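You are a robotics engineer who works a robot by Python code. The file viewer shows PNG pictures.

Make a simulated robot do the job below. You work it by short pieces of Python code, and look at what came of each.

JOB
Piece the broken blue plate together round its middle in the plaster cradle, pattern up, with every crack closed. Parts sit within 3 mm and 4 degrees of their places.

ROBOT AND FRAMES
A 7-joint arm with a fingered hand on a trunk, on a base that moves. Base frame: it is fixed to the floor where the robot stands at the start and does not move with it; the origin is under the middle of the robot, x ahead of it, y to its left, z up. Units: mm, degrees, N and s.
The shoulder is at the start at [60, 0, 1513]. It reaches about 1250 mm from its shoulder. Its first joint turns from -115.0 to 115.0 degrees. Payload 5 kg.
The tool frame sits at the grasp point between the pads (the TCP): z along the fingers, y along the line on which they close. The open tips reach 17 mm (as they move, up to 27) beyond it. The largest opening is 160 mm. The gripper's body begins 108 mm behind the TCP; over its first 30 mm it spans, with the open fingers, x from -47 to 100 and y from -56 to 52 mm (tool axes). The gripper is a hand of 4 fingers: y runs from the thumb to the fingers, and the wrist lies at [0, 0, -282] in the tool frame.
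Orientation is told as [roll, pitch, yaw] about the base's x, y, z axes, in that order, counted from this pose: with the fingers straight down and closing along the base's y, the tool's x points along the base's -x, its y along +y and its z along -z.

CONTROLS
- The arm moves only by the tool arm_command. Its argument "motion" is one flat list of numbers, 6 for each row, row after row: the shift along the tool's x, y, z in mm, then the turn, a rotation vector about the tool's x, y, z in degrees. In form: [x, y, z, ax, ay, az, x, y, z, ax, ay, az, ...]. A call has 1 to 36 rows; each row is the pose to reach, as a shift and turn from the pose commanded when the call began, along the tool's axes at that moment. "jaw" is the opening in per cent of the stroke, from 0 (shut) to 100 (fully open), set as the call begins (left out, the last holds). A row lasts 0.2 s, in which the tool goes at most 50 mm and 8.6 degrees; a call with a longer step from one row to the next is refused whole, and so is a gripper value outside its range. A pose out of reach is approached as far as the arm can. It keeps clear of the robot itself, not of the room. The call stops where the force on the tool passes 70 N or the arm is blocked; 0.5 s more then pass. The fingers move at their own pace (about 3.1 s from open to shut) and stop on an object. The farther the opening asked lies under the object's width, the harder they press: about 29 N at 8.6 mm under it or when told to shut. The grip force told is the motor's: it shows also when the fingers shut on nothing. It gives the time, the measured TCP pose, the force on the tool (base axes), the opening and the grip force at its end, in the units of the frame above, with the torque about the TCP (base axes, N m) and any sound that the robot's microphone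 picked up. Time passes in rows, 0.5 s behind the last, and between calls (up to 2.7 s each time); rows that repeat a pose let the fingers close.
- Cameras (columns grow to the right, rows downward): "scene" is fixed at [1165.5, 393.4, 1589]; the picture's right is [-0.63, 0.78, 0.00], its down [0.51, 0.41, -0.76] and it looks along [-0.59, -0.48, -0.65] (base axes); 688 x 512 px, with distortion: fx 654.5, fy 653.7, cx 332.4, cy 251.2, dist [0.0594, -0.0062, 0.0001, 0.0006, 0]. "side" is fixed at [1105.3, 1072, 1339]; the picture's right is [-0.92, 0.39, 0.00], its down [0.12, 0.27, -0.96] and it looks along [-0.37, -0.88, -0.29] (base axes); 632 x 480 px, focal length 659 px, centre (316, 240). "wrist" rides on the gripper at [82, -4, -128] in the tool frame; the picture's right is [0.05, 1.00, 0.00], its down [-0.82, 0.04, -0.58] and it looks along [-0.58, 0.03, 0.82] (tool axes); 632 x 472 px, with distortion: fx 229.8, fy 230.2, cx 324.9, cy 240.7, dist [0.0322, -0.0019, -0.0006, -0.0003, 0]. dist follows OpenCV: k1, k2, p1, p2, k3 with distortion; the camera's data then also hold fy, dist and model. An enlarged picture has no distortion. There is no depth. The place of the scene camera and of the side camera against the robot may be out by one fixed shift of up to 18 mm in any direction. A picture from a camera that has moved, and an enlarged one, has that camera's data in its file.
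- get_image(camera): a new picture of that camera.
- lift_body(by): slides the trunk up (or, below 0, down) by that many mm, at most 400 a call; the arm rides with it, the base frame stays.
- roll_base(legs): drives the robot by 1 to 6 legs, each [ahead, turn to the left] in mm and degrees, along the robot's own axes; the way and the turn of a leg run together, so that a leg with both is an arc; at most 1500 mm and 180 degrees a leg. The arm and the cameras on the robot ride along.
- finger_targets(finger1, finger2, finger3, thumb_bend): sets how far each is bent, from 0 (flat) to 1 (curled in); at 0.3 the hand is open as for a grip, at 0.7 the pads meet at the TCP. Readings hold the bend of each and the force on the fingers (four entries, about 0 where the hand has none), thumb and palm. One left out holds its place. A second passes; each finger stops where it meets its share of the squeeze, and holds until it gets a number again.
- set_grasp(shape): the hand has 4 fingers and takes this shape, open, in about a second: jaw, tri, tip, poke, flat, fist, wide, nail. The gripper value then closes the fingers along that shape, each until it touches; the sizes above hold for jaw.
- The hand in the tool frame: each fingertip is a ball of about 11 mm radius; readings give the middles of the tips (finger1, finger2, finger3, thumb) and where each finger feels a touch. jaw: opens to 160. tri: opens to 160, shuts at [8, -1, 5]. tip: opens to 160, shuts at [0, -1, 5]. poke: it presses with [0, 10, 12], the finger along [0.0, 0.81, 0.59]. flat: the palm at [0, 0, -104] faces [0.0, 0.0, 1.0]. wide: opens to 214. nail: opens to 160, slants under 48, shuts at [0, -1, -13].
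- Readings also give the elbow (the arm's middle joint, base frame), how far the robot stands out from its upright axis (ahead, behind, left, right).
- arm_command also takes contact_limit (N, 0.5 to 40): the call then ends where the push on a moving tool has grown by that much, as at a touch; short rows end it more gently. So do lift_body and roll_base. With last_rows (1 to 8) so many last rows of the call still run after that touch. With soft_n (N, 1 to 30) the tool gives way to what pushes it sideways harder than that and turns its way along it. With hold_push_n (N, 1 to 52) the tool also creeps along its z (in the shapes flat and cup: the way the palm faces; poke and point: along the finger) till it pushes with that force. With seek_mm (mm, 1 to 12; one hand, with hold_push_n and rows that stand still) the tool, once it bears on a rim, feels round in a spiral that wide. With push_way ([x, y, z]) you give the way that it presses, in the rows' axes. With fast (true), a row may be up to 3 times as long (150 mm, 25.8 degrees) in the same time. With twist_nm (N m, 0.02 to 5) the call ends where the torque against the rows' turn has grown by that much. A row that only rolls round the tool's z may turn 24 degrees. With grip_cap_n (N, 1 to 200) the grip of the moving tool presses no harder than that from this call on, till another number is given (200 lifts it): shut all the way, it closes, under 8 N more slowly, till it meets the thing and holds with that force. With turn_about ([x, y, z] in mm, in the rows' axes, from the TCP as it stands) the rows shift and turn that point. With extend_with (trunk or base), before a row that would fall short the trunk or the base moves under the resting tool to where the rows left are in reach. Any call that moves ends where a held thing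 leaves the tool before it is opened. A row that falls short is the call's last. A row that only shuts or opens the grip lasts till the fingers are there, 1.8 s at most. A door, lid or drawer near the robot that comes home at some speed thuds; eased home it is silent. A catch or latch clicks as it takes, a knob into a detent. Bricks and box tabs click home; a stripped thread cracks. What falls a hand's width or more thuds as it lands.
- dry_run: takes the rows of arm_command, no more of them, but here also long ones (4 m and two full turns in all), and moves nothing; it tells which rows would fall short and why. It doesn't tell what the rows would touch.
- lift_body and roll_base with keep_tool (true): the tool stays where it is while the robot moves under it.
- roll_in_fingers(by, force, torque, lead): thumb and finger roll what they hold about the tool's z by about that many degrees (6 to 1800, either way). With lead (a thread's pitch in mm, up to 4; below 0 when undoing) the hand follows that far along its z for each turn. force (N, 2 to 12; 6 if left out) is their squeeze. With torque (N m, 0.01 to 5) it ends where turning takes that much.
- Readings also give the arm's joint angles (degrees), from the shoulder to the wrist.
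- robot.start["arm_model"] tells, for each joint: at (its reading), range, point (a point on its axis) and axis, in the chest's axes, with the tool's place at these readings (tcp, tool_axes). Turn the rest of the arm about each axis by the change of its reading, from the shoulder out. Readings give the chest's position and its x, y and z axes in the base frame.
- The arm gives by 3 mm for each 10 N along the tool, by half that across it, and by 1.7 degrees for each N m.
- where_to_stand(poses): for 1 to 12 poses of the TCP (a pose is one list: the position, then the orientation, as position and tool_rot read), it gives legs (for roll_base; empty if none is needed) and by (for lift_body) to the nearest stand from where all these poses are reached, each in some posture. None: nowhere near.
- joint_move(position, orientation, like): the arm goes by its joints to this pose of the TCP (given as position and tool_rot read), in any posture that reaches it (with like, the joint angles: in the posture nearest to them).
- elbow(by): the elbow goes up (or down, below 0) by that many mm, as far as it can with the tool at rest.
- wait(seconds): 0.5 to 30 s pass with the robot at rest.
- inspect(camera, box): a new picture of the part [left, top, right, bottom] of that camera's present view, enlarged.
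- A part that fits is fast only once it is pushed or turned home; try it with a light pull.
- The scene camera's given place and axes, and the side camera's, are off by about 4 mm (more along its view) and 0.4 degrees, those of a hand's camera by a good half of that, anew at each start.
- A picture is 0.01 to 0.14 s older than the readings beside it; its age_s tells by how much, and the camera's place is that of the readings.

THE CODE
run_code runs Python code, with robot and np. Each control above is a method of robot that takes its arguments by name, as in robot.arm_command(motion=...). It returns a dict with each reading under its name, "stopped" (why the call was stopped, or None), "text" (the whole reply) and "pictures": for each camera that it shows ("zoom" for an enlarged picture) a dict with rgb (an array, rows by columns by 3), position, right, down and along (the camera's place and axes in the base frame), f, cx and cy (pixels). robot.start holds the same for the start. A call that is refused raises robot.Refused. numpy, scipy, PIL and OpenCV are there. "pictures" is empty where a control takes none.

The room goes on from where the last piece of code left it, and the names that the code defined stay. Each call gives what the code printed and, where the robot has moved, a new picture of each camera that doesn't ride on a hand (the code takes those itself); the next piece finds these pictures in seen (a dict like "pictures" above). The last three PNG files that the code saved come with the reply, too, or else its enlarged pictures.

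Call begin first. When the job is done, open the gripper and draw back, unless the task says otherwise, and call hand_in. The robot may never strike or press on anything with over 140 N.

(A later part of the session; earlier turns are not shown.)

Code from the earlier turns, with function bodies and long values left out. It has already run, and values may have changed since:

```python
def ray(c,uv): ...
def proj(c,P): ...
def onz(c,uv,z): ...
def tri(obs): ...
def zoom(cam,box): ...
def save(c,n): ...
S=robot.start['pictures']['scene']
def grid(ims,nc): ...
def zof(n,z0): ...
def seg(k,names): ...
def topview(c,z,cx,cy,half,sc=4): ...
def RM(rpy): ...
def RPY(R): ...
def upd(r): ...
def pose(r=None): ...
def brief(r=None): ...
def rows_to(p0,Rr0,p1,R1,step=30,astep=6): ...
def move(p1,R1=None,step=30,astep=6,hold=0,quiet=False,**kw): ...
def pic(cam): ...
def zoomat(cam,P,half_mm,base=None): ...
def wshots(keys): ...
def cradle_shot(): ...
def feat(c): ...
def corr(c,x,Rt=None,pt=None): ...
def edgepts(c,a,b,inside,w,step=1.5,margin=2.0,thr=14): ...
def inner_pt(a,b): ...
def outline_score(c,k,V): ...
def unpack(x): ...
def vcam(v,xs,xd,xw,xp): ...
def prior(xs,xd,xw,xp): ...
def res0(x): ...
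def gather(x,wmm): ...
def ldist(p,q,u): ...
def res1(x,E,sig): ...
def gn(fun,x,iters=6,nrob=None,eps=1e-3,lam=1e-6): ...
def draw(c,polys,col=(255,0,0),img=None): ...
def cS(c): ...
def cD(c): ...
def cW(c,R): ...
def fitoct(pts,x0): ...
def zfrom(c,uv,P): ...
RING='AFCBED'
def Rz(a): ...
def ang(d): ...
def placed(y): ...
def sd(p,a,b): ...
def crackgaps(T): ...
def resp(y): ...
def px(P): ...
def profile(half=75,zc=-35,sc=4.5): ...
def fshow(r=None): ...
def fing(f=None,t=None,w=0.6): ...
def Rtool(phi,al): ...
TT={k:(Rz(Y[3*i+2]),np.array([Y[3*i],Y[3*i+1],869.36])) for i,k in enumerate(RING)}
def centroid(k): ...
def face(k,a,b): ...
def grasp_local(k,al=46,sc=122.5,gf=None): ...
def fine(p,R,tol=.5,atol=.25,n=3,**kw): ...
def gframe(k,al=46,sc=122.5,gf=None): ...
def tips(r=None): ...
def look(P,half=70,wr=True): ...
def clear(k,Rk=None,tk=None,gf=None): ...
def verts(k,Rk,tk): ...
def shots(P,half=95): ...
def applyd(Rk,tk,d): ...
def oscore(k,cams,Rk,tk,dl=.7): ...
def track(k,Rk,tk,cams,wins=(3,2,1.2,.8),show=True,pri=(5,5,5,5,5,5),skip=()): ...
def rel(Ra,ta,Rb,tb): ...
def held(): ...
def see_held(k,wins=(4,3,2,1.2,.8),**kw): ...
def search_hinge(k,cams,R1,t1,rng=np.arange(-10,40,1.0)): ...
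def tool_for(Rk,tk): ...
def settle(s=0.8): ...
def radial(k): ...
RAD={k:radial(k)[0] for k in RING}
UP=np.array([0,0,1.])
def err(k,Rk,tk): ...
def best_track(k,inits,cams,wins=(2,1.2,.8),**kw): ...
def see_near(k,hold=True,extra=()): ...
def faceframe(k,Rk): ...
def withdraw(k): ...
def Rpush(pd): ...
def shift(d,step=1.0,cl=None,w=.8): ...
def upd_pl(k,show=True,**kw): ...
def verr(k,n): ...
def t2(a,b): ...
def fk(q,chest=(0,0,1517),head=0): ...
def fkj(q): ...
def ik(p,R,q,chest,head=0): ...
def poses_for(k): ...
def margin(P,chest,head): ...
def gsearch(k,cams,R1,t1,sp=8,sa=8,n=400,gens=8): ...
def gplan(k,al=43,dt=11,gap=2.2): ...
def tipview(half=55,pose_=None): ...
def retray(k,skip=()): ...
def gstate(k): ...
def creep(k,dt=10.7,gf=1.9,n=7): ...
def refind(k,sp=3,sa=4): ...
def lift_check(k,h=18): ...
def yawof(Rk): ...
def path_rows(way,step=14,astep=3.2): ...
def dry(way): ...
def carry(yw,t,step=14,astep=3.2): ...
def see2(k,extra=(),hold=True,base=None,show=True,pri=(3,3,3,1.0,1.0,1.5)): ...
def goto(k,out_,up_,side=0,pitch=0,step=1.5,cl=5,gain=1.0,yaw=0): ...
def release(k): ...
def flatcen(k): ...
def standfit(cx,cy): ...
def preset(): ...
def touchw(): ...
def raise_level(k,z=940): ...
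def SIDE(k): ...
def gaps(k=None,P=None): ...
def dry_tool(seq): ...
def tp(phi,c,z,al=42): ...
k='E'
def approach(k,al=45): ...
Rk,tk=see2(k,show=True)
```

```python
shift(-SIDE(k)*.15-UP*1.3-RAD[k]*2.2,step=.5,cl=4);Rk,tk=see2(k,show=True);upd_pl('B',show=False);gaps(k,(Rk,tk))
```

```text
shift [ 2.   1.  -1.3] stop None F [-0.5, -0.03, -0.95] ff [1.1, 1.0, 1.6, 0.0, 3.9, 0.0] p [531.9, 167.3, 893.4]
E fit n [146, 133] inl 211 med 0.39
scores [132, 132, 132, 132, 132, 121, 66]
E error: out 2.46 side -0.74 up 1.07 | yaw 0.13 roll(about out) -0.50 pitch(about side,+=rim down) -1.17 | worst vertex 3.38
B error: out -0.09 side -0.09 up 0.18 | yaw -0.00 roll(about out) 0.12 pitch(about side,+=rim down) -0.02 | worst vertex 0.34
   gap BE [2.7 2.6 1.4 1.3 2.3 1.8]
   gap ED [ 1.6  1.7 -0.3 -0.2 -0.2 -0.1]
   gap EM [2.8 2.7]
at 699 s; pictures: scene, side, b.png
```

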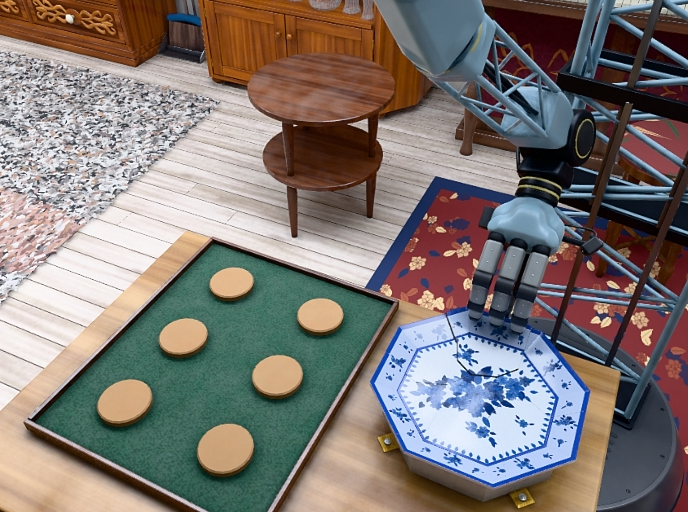

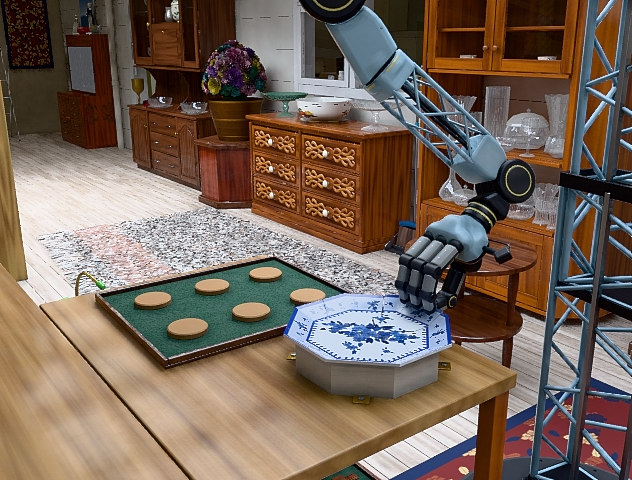

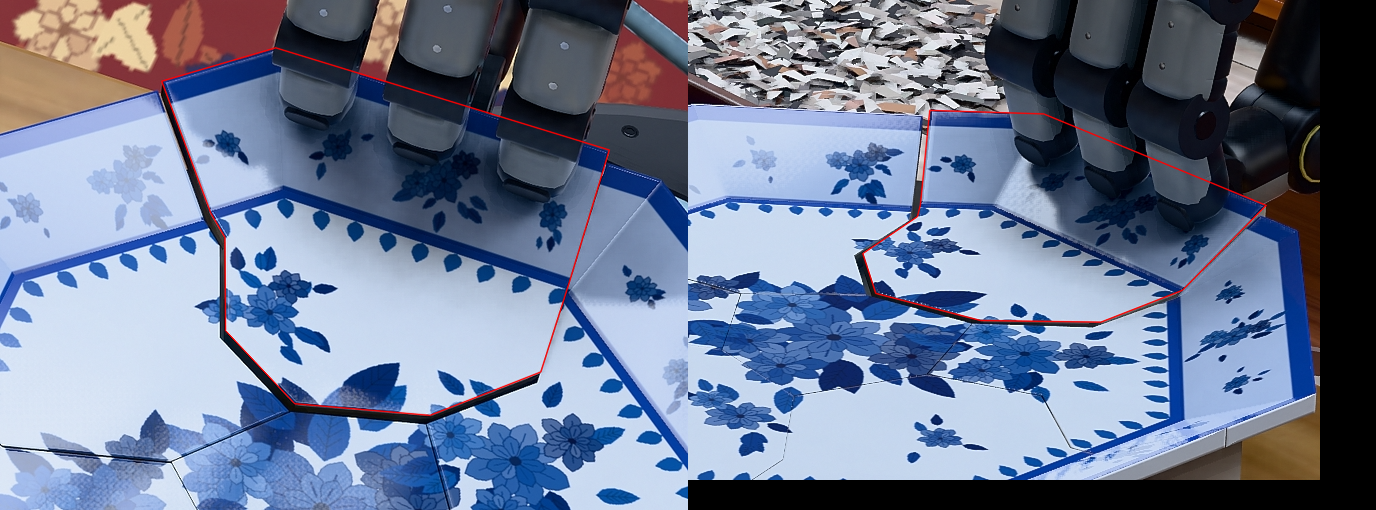

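```python
fshow()
shift(SIDE(k)*.4-UP*.3-RAD[k]*1.5,step=.5,cl=4);Rk,tk=see2(k,show=True);upd_pl('B',show=False);upd_pl('D',show=False);gaps(k,(Rk,tk));fshow()
```

```text
bend [0.77, 0.77, 0.77, 0.62] tips [[-3.8, -5.1], [-5.3, -5.6], [-5.3, -4.9], [-28.2, 3.8]] ff [1.1, 1.0, 1.6, 0.0, 3.9, 0.0] g 3.7 w 24.4 None
shift [ 1.5  0.2 -0.3] stop None F [-0.11, 0.21, -0.78] ff [3.7, 3.1, 2.8, 0.0, 10.2, 0.1] p [532.4, 167.1, 894.8]
E fit n [146, 119] inl 230 med 0.15
scores [146, 146, 146, 146, 146, 146, 146]
E error: out 3.17 side 0.08 up 2.63 | yaw 1.37 roll(about out) 0.34 pitch(about side,+=rim down) -0.08 | worst vertex 5.27
B error: out -0.15 side 0.24 up 0.22 | yaw 0.01 roll(about out) 0.07 pitch(about side,+=rim down) 0.01 | worst vertex 0.40
D error: out 0.11 side -0.38 up 0.12 | yaw -0.15 roll(about out) 0.01 pitch(about side,+=rim down) 0.15 | worst vertex 0.58
   gap BE [3.6 2.9 1.5 0.7 1.7 0.9]
   gap ED [2.8 3.8 0.7 1.7 1.8 2.6]
   gap EM [3.3 3.9]
bend [0.78, 0.77, 0.78, 0.62] tips [[-6.2, -4.6], [-5.1, -5.7], [-5.2, -5.8], [-28.7, 3.6]] ff [3.7, 3.1, 2.8, 0.0, 10.2, 0.1] g 9.8 w 23.5 None
at 701 s; pictures: scene, side, b.png
```

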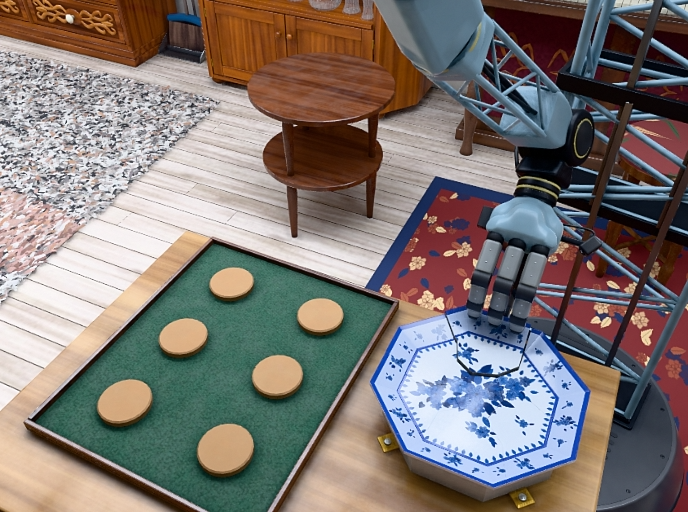

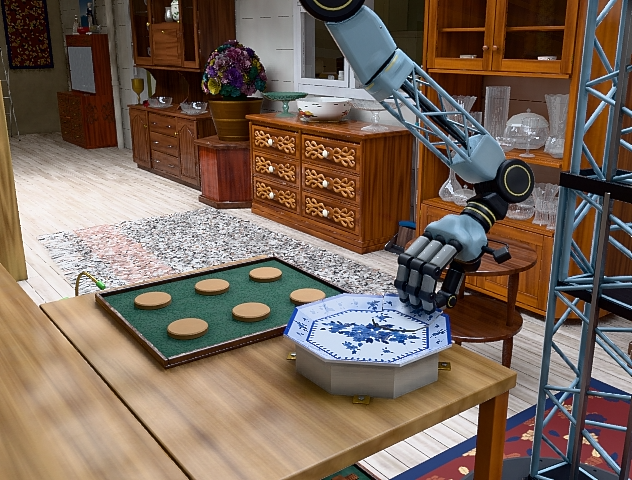

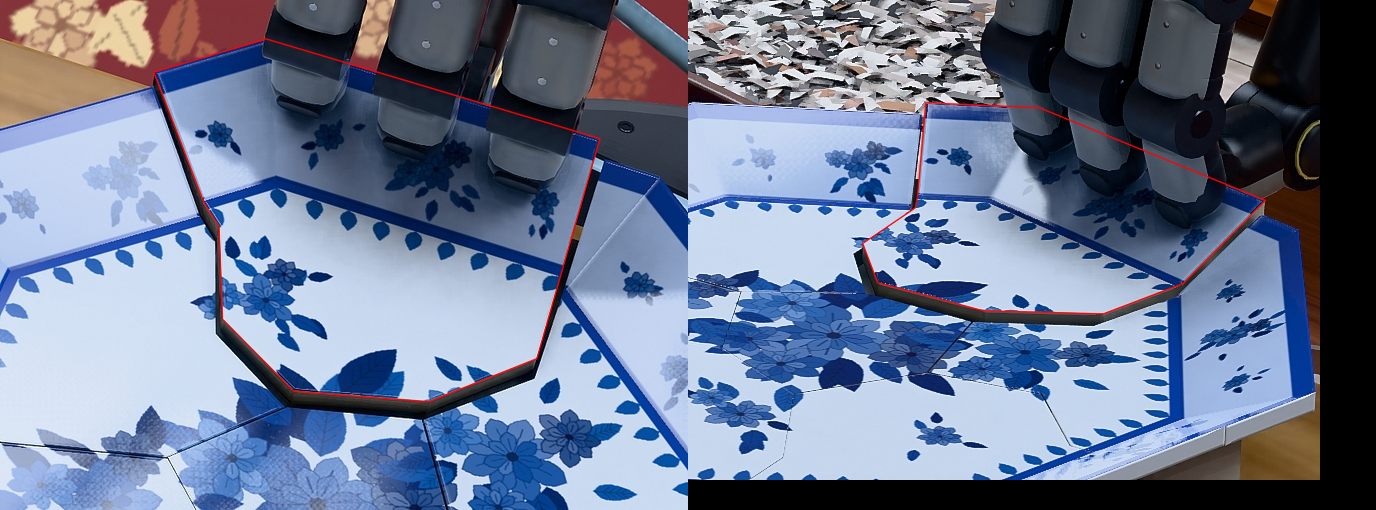

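```python
r=settle(1.0);fshow();Rk,tk=see2(k,show=False);gaps(k,(Rk,tk))
Rk,tk=goto(k,1.8,1.6,side=0,step=.6,cl=4);gaps(k,(Rk,tk));fshow()
```

```text
bend [0.78, 0.78, 0.78, 0.62] tips [[-5.7, -6.6], [-6.4, -6.0], [-5.8, -6.1], [-28.7, 3.6]] ff [3.8, 3.3, 2.8, 0.0, 10.5, 0.1] g 10.4 w 23.4 None
scores [143, 143, 143, 143, 143, 143, 143]
E error: out 3.19 side 0.08 up 2.56 | yaw 1.27 roll(about out) 0.03 pitch(about side,+=rim down) 0.51 | worst vertex 5.26
   gap BE [3.6 2.9 1.5 0.7 1.8 1. ]
   gap ED [2.9 3.8 0.8 1.7 1.7 2.6]
   gap EM [3.3 3.9]
stop None meanF [0.23, -0.83, -1.11] ff [3.6, 2.9, 3.0, 0.1, 10.6, 0.0] thumb [-0.1, -28.7, 3.6]
E fit n [139, 124] inl 216 med 0.35
scores [126, 126, 126, 126, 126, 126, 126, 126]
E error: out 1.13 side -1.18 up 2.08 | yaw -0.21 roll(about out) 0.31 pitch(about side,+=rim down) -0.59 | worst vertex 3.36
   gap BE [2.2 2.2 1.7 1.8 2.4 2.4]
   gap ED [ 0.8  0.8 -0.3 -0.2 -0.2 -0.3]
   gap EM [1.5 1.2]
bend [0.78, 0.78, 0.78, 0.62] tips [[-6.9, -5.8], [-6.4, -6.0], [-5.8, -6.1], [-28.7, 3.6]] ff [3.6, 2.9, 3.0, 0.1, 10.6, 0.0] g 10.2 w 23.4 None
at 704 s; pictures: scene, side, b.png
```

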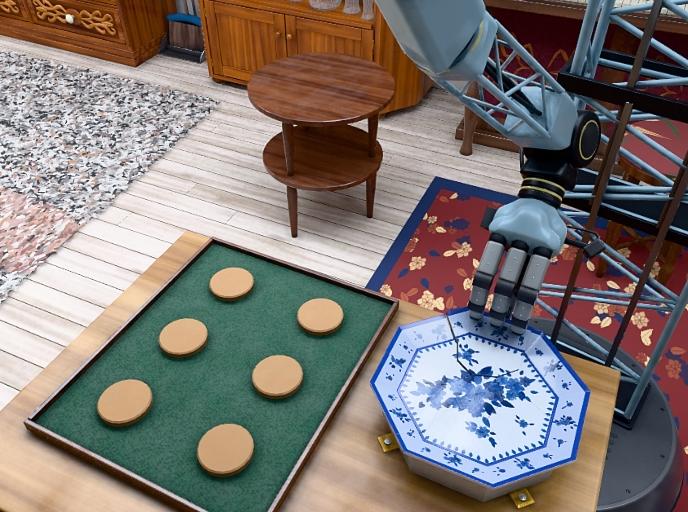

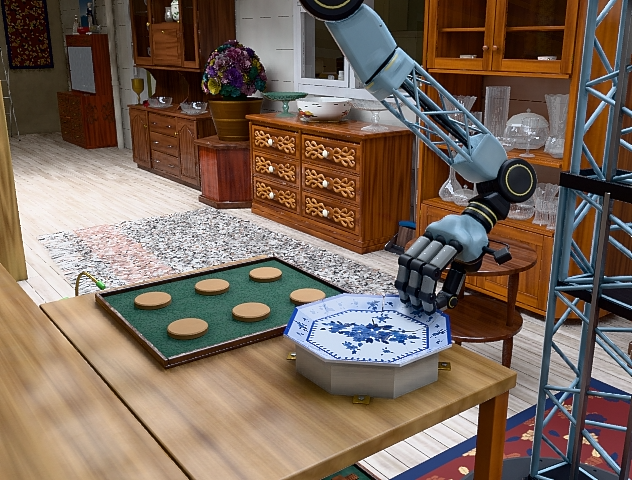

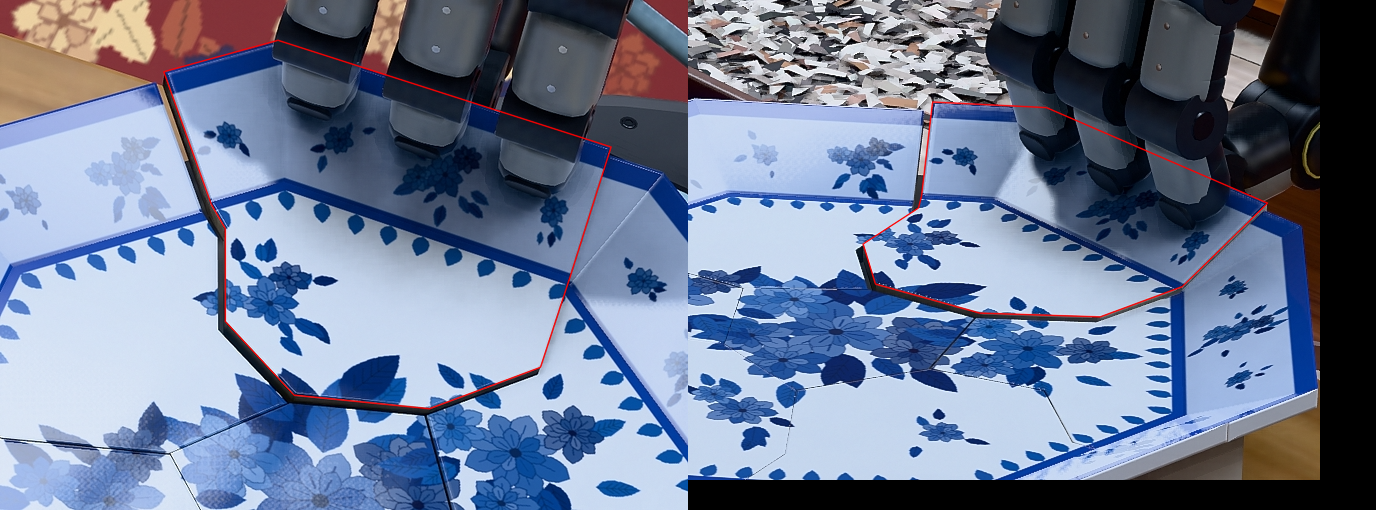

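```python
shift(SIDE(k)*.8-UP*1.0-RAD[k]*.6,step=.5,cl=4);Rk,tk=see2(k,show=True);upd_pl('B',show=False);upd_pl('D',show=False);gaps(k,(Rk,tk));fshow()
```

```text
shift [ 0.9 -0.5 -1. ] stop None F [-0.3, 0.09, -1.17] ff [3.5, 2.9, 3.0, 0.0, 10.5, 0.1] p [535.5, 168.9, 893.5]
E fit n [147, 121] inl 244 med 0.17
scores [149, 149, 149, 149, 149, 149, 149]
E error: out 0.17 side 0.15 up 1.06 | yaw -0.07 roll(about out) 0.31 pitch(about side,+=rim down) -0.36 | worst vertex 1.61
B error: out -0.13 side 0.27 up 0.22 | yaw 0.02 roll(about out) 0.05 pitch(about side,+=rim down) 0.02 | worst vertex 0.41
D error: out 0.13 side -0.36 up 0.09 | yaw -0.17 roll(about out) -0.01 pitch(about side,+=rim down) 0.13 | worst vertex 0.60
   gap BE [0.7 0.6 0.3 0.4 0.7 0.7]
   gap ED [0.8 1.  0.9 1.1 1.1 1. ]
   gap EM [0.7 0.5]
bend [0.78, 0.78, 0.78, 0.62] tips [[-6.9, -5.8], [-6.4, -6.0], [-5.8, -6.1], [-28.7, 3.6]] ff [3.5, 2.9, 3.0, 0.0, 10.5, 0.1] g 9.6 w 23.4 None
at 706 s; pictures: scene, side, b.png
```

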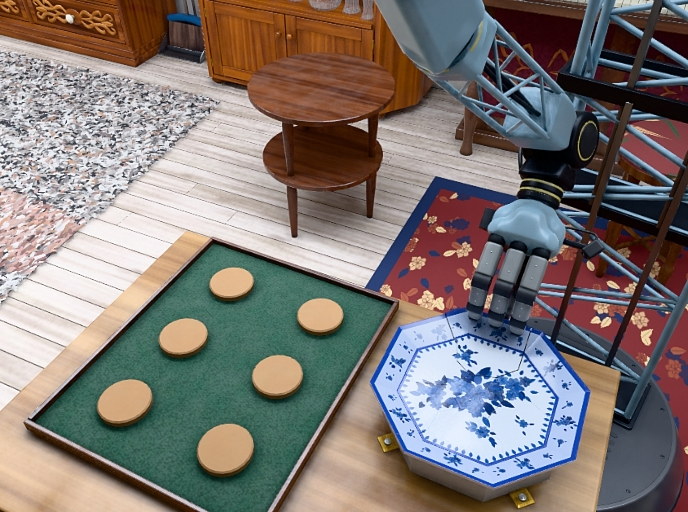

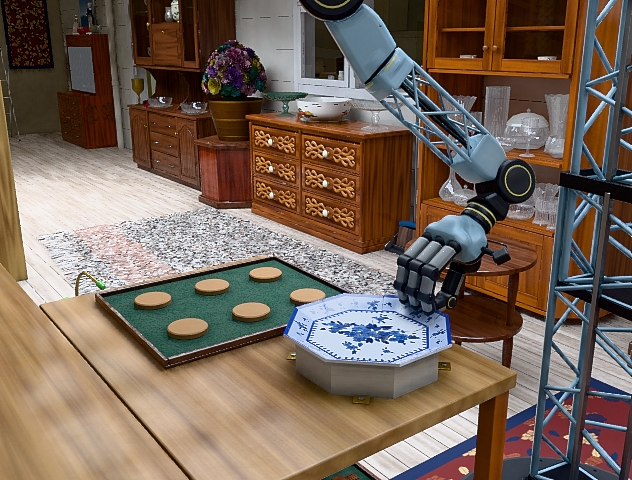

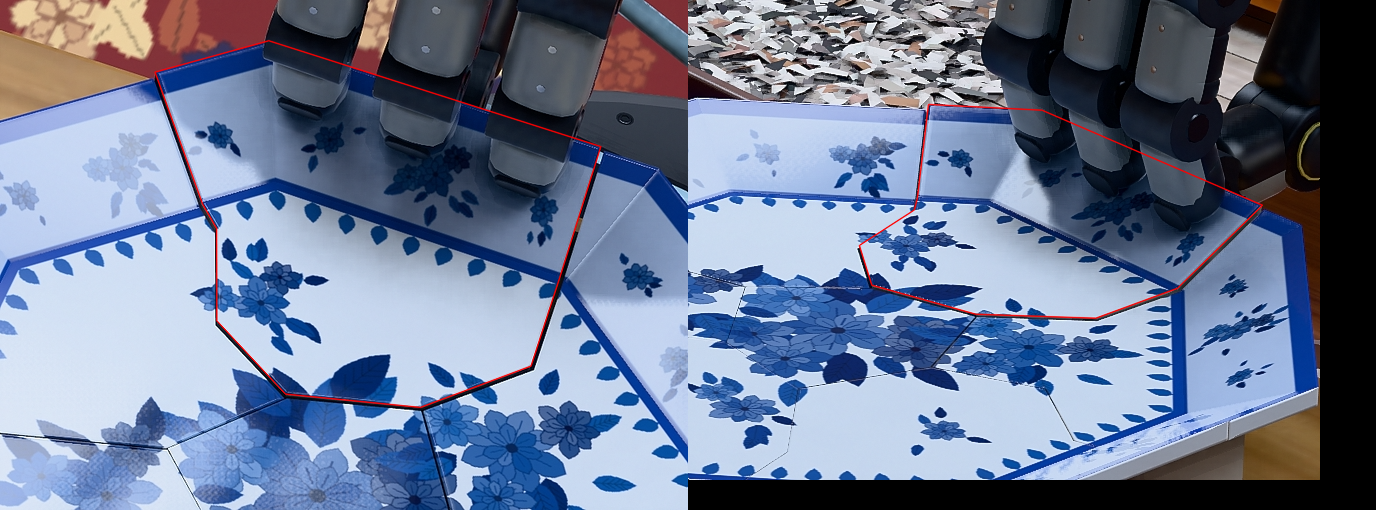

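```python
release(k);upd_pl(k);gaps();brief()
```

```text
bend [0.77, 0.77, 0.77, 0.62] tips [[-3.7, -4.0], [-3.0, -4.0], [-3.9, -5.3], [-30.0, 4.4]] ff [0.0, 0.1, 0.0, 0.0, 1.0, 0.1] g 0.4 w 26.1 None
bend [0.77, 0.77, 0.77, 0.59] tips [[-3.7, -4.0], [-3.0, -4.0], [-3.9, -5.3], [-35.8, 4.4]] ff [0.1, 0.0, 0.0, 0.0, 0.1, 0.0] g 0.0 w 29.9 None
bend [0.77, 0.77, 0.77, 0.55] tips [[-3.7, -4.0], [-3.0, -4.0], [-3.9, -5.3], [-42.0, 4.0]] ff [0.0, 0.0, 0.0, 0.0, 0.1, 0.0] g 0.1 w 35.5 None
scores [114, 114, 114, 114, 114, 114, 114]
E error: out -0.21 side -0.04 up 0.06 | yaw 0.05 roll(about out) -0.20 pitch(about side,+=rim down) 0.15 | worst vertex 0.35
t 714.5 p [500.1, 159.5, 970.6] rot [48.9, -0.5, -78.4] F [-0.5, -0.8, 0.9] T [0.0, 0.01, 0.03] w 35.5 g 0.2 stop None q [25.6, 101.0, -4.3, 134.7, -27.6, -99.8, -25.8]
E fit n [178, 161] inl 289 med 0.22
E error: out -0.26 side -0.04 up 0.10 | yaw 0.07 roll(about out) -0.17 pitch(about side,+=rim down) 0.15 | worst vertex 0.38
   gap AF [-0.1  0.   0.2  0.4  0.4  0.3]
   gap AM [0.5 0.4]
   gap FC [-0.1 -0.   0.   0.1  0.2  0.1]
   gap FM [0.1 0.2]
   gap CB [ 0.5  0.  -0.2 -0.1 -0.1 -0. ]
   gap CM [0.3 0.2]
   gap BE [0.6 0.4 0.5 0.5 0.6 0.4]
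   gap BM [0.2 0.5]
   gap ED [0.3 0.6 0.6 0.8 0.8 1. ]
   gap EM [0.2 0.1]
   gap DA [ 0.2 -0.   0.5  0.2 -0.1 -0.4]
   gap DM [0.7 0.9]
t 715.3 p [500.5, 159.6, 970.3] rot [49.0, -0.7, -78.4] F [-0.6, -0.8, -0.1] T [0.02, 0.03, 0.01] w 35.5 g 0.0 stop None q [25.6, 101.1, -4.3, 134.6, -27.7, -99.9, -25.8]
at 715 s; pictures: scene, side, b.png
```

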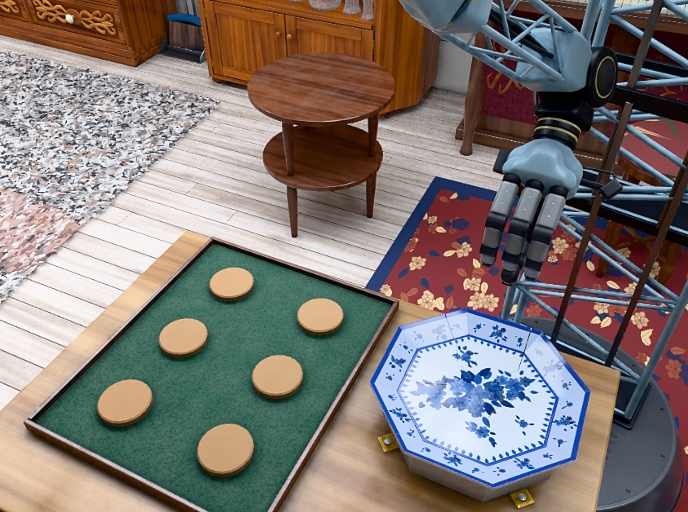

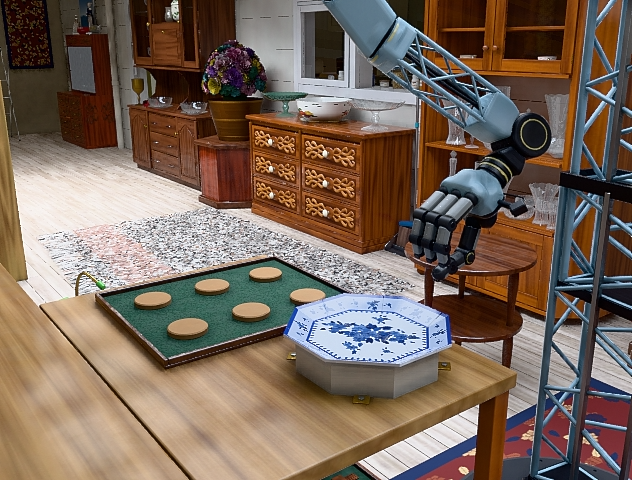

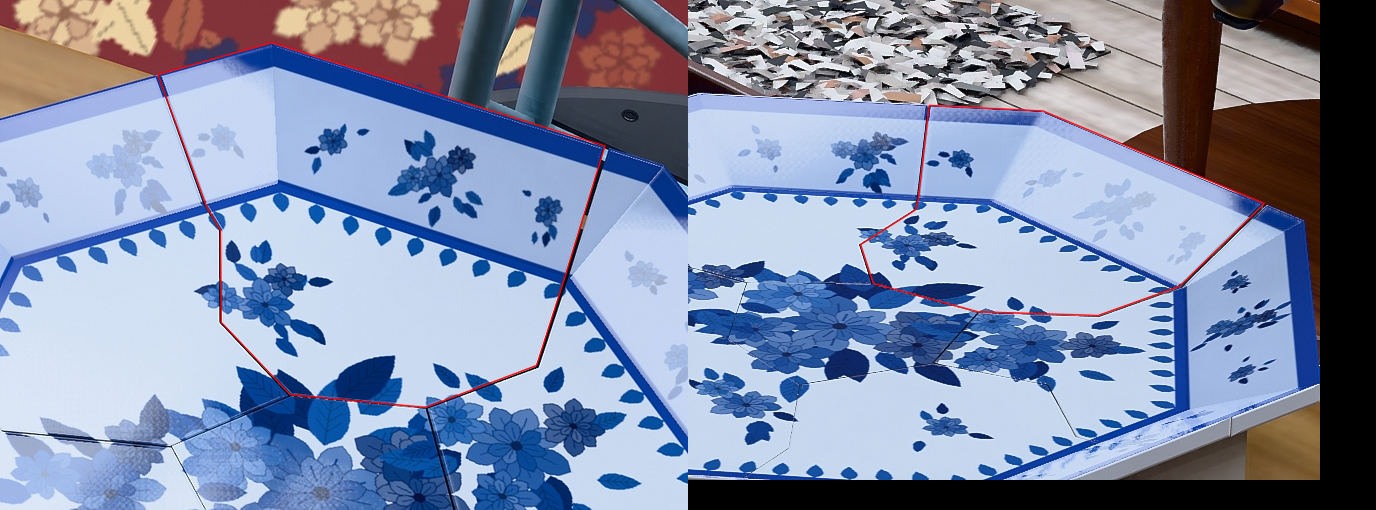

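```python
p,R=pose()
move(np.array([540,60,1090.]),R,step=20);settle()
for q in RING: upd_pl(q,show=False)
gaps()
save(zoomat('scene',TT['M'][1],150,cS(S)),'a.png')
```

```text
t 717.6 p [542.3, 58.7, 1091.2] rot [49.0, -0.6, -78.4] F [0.9, 0.8, 0.2] T [0.01, 0.0, 0.0] w 35.5 g 0.0 stop None q [27.4, 81.2, -16.4, 143.3, -39.2, -93.1, -16.8]
A error: out -0.05 side -0.08 up -0.08 | yaw 0.05 roll(about out) -0.09 pitch(about side,+=rim down) -0.03 | worst vertex 0.23
F error: out -0.27 side 0.19 up -0.49 | yaw 0.13 roll(about out) -0.12 pitch(about side,+=rim down) -0.56 | worst vertex 1.07
C error: out -0.29 side 0.43 up 0.21 | yaw -0.11 roll(about out) 0.32 pitch(about side,+=rim down) -0.14 | worst vertex 0.72
B error: out -0.12 side 0.37 up 0.24 | yaw 0.01 roll(about out) 0.05 pitch(about side,+=rim down) 0.06 | worst vertex 0.49
E error: out -0.26 side -0.04 up 0.11 | yaw 0.04 roll(about out) -0.18 pitch(about side,+=rim down) 0.17 | worst vertex 0.41
D error: out 0.15 side -0.40 up 0.05 | yaw -0.13 roll(about out) -0.03 pitch(about side,+=rim down) 0.06 | worst vertex 0.58
   gap AF [-0.1 -0.1  0.   0.1  0.2 -0. ]
   gap AM [0.5 0.3]
   gap FC [-0.3 -0.3 -0.   0.1  0.   0. ]
   gap FM [0.1 0.2]
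   gap CB [ 0.7  0.3 -0.1 -0.  -0.   0. ]
   gap CM [0.4 0.3]
   gap BE [0.6 0.5 0.6 0.6 0.7 0.5]
   gap BM [0.2 0.5]
   gap ED [0.4 0.6 0.6 0.8 0.8 1. ]
   gap EM [0.2 0.1]
   gap DA [ 0.2  0.   0.5  0.3  0.  -0.1]
   gap DM [0.7 0.9]
at 718 s; pictures: scene, side, a.png
```

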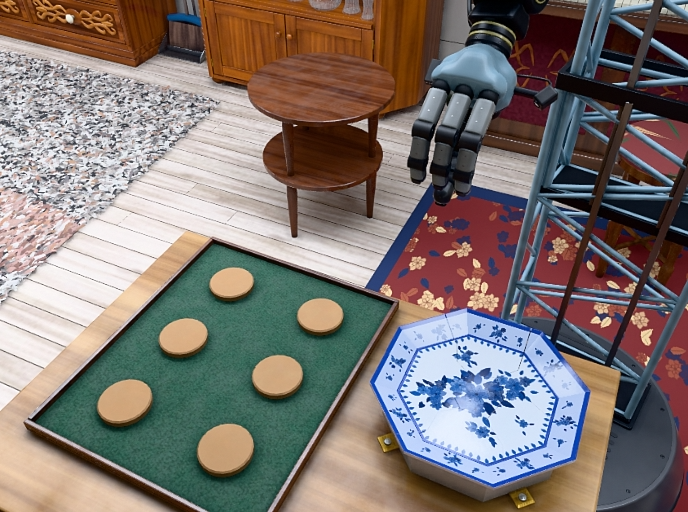

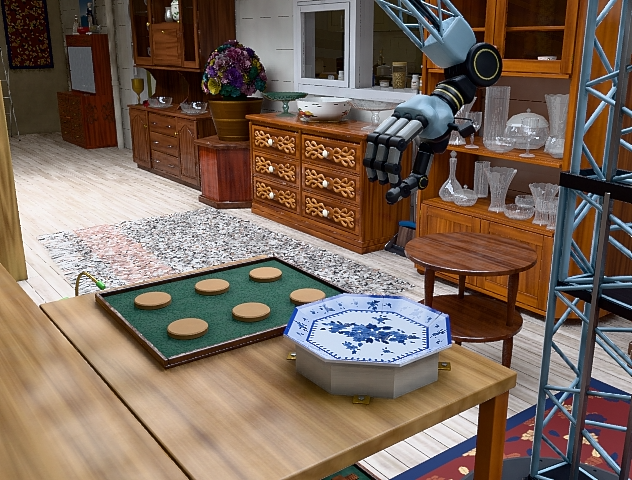

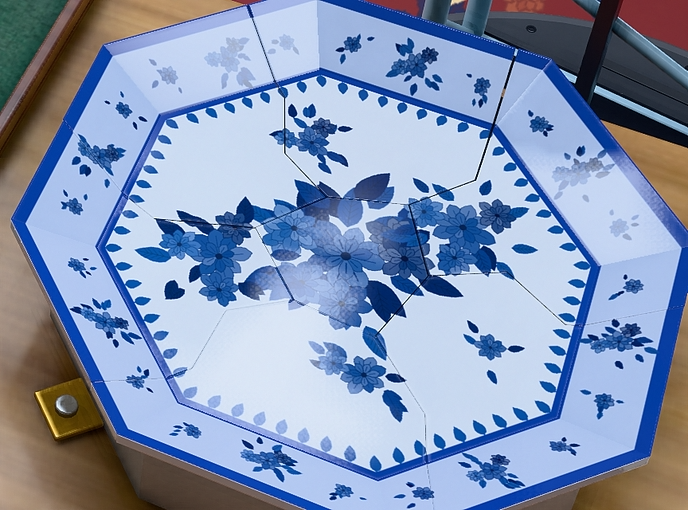

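```python
p,R=pose()
move(np.array([540,-20,1130.]),R,step=20);settle()
r=robot.set_grasp(shape='jaw');upd(r);brief()
r=robot.wait(seconds=5);upd(r)
c=np.array([640.5,201.4,875.])
ims=[]
for dx,dy in((-60,-60),(-60,60),(60,-60),(60,60)):
    z=zoomat('scene',c+np.array([dx,dy,0]),90,cS(S));ims.append(z['rgb'] if isinstance(z,dict) else z)
from PIL import Image
im=np.vstack([np.hstack(ims[:2]),np.hstack(ims[2:])]);Image.fromarray(im.astype(np.uint8)).save('a.png')
z=robot.inspect(camera='side',box=[270,275,470,420]);Image.fromarray(z['pictures']['zoom']['rgb']).save('c.png')
for q in RING: upd_pl(q,show=False)
```

```text
t 719.7 p [537.3, -17.4, 1129.7] rot [49.0, -0.6, -78.4] F [0.6, -0.8, 0.2] T [-0.01, 0.01, 0.02] w 35.5 g 0.0 stop None q [31.0, 75.1, -25.7, 141.8, -50.4, -90.1, -11.3]
t 721.4 p [537.6, -17.0, 1129.5] rot [49.0, -0.6, -78.4] F [0.1, -0.6, 0.4] T [0.0, 0.01, -0.02] w 72.6 g 0.0 stop None q [31.0, 75.1, -25.6, 141.8, -50.3, -90.1, -11.4]
A error: out -0.06 side -0.09 up -0.09 | yaw 0.06 roll(about out) -0.10 pitch(about side,+=rim down) -0.03 | worst vertex 0.25
F error: out -0.26 side 0.19 up -0.48 | yaw 0.12 roll(about out) -0.11 pitch(about side,+=rim down) -0.56 | worst vertex 1.05
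C error: out -0.34 side 0.33 up -0.00 | yaw -0.02 roll(about out) 0.10 pitch(about side,+=rim down) -0.19 | worst vertex 0.53
B error: out -0.10 side 0.37 up 0.23 | yaw 0.00 roll(about out) 0.03 pitch(about side,+=rim down) 0.07 | worst vertex 0.48
E error: out -0.24 side -0.03 up 0.10 | yaw 0.06 roll(about out) -0.17 pitch(about side,+=rim down) 0.16 | worst vertex 0.38
D error: out 0.15 side -0.41 up 0.06 | yaw -0.13 roll(about out) -0.01 pitch(about side,+=rim down) 0.04 | worst vertex 0.58
at 727 s; pictures: scene, side, a.png, c.png
```

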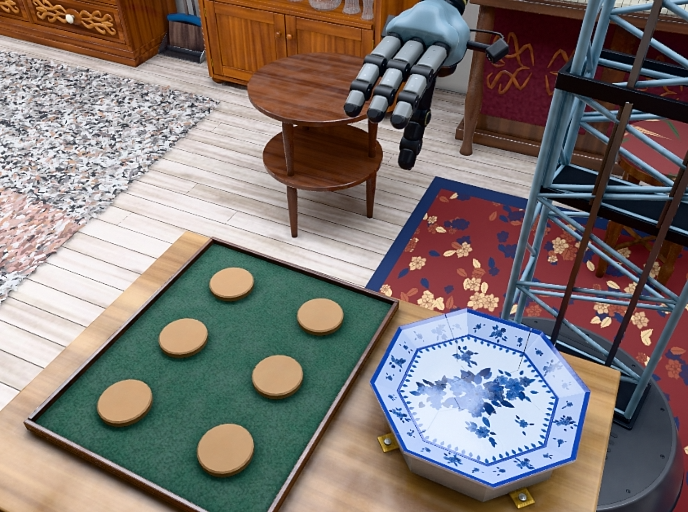

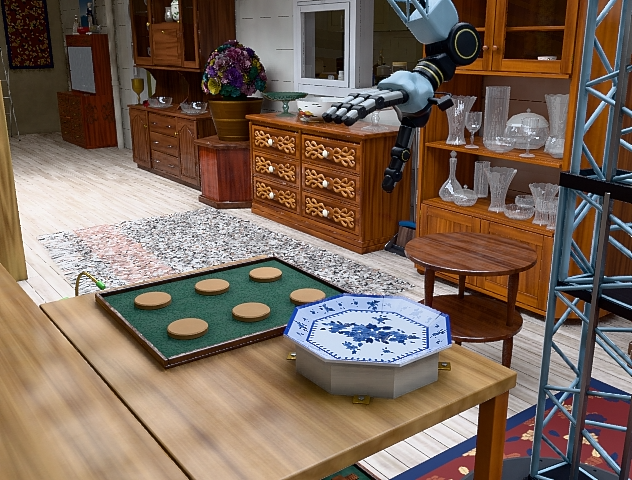

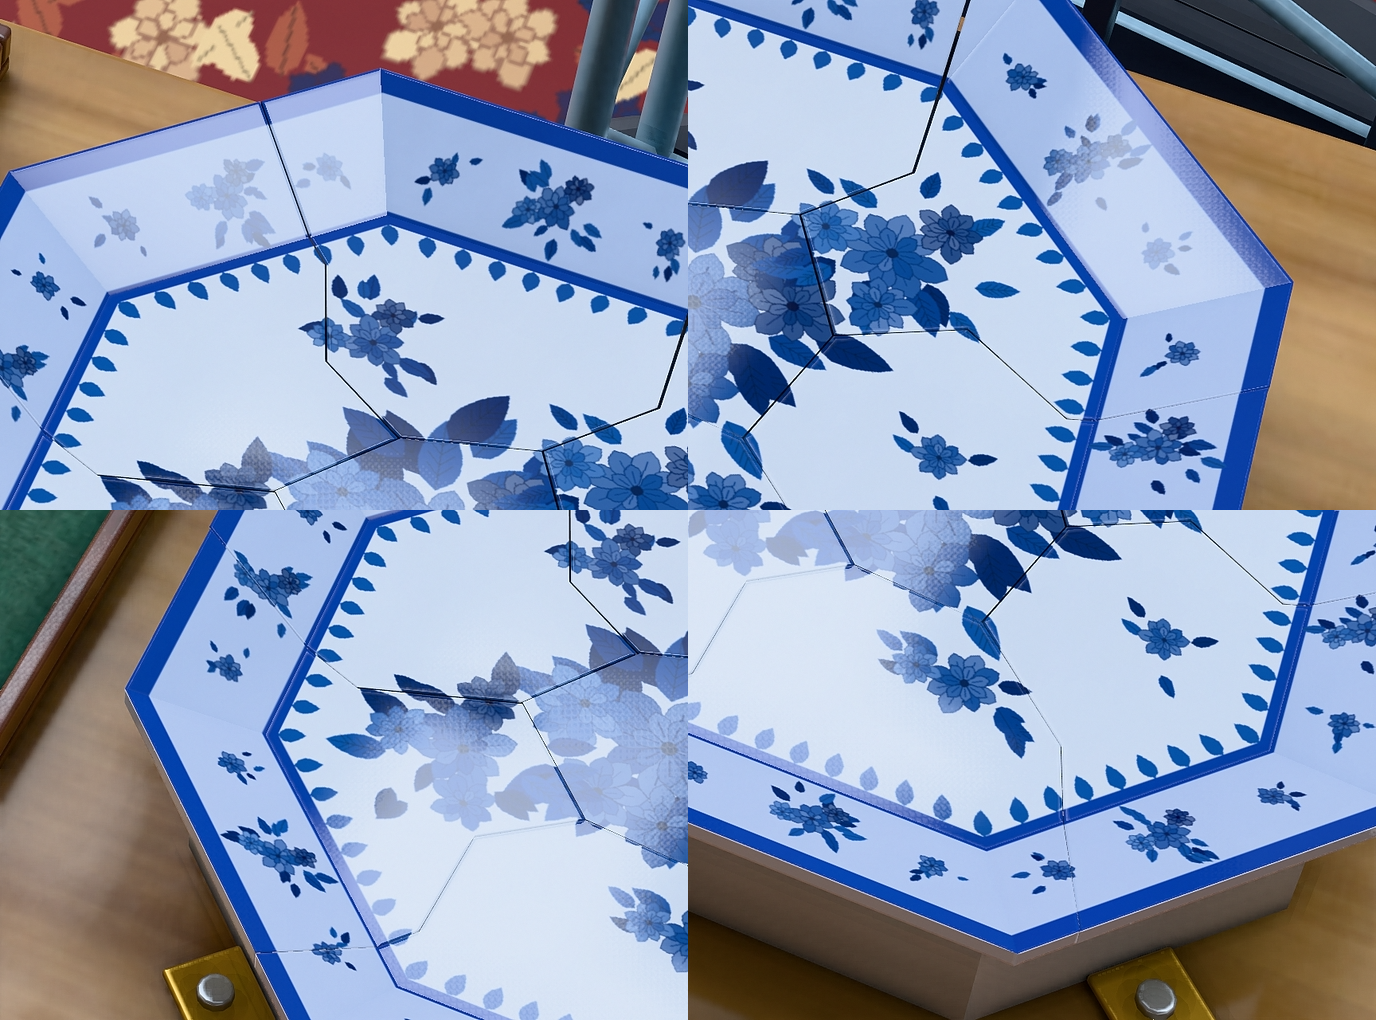

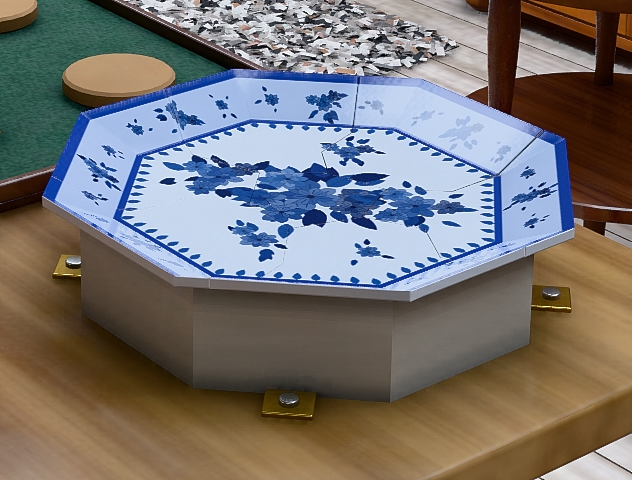

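Request:
hand_in()

```text
Handed in.
```

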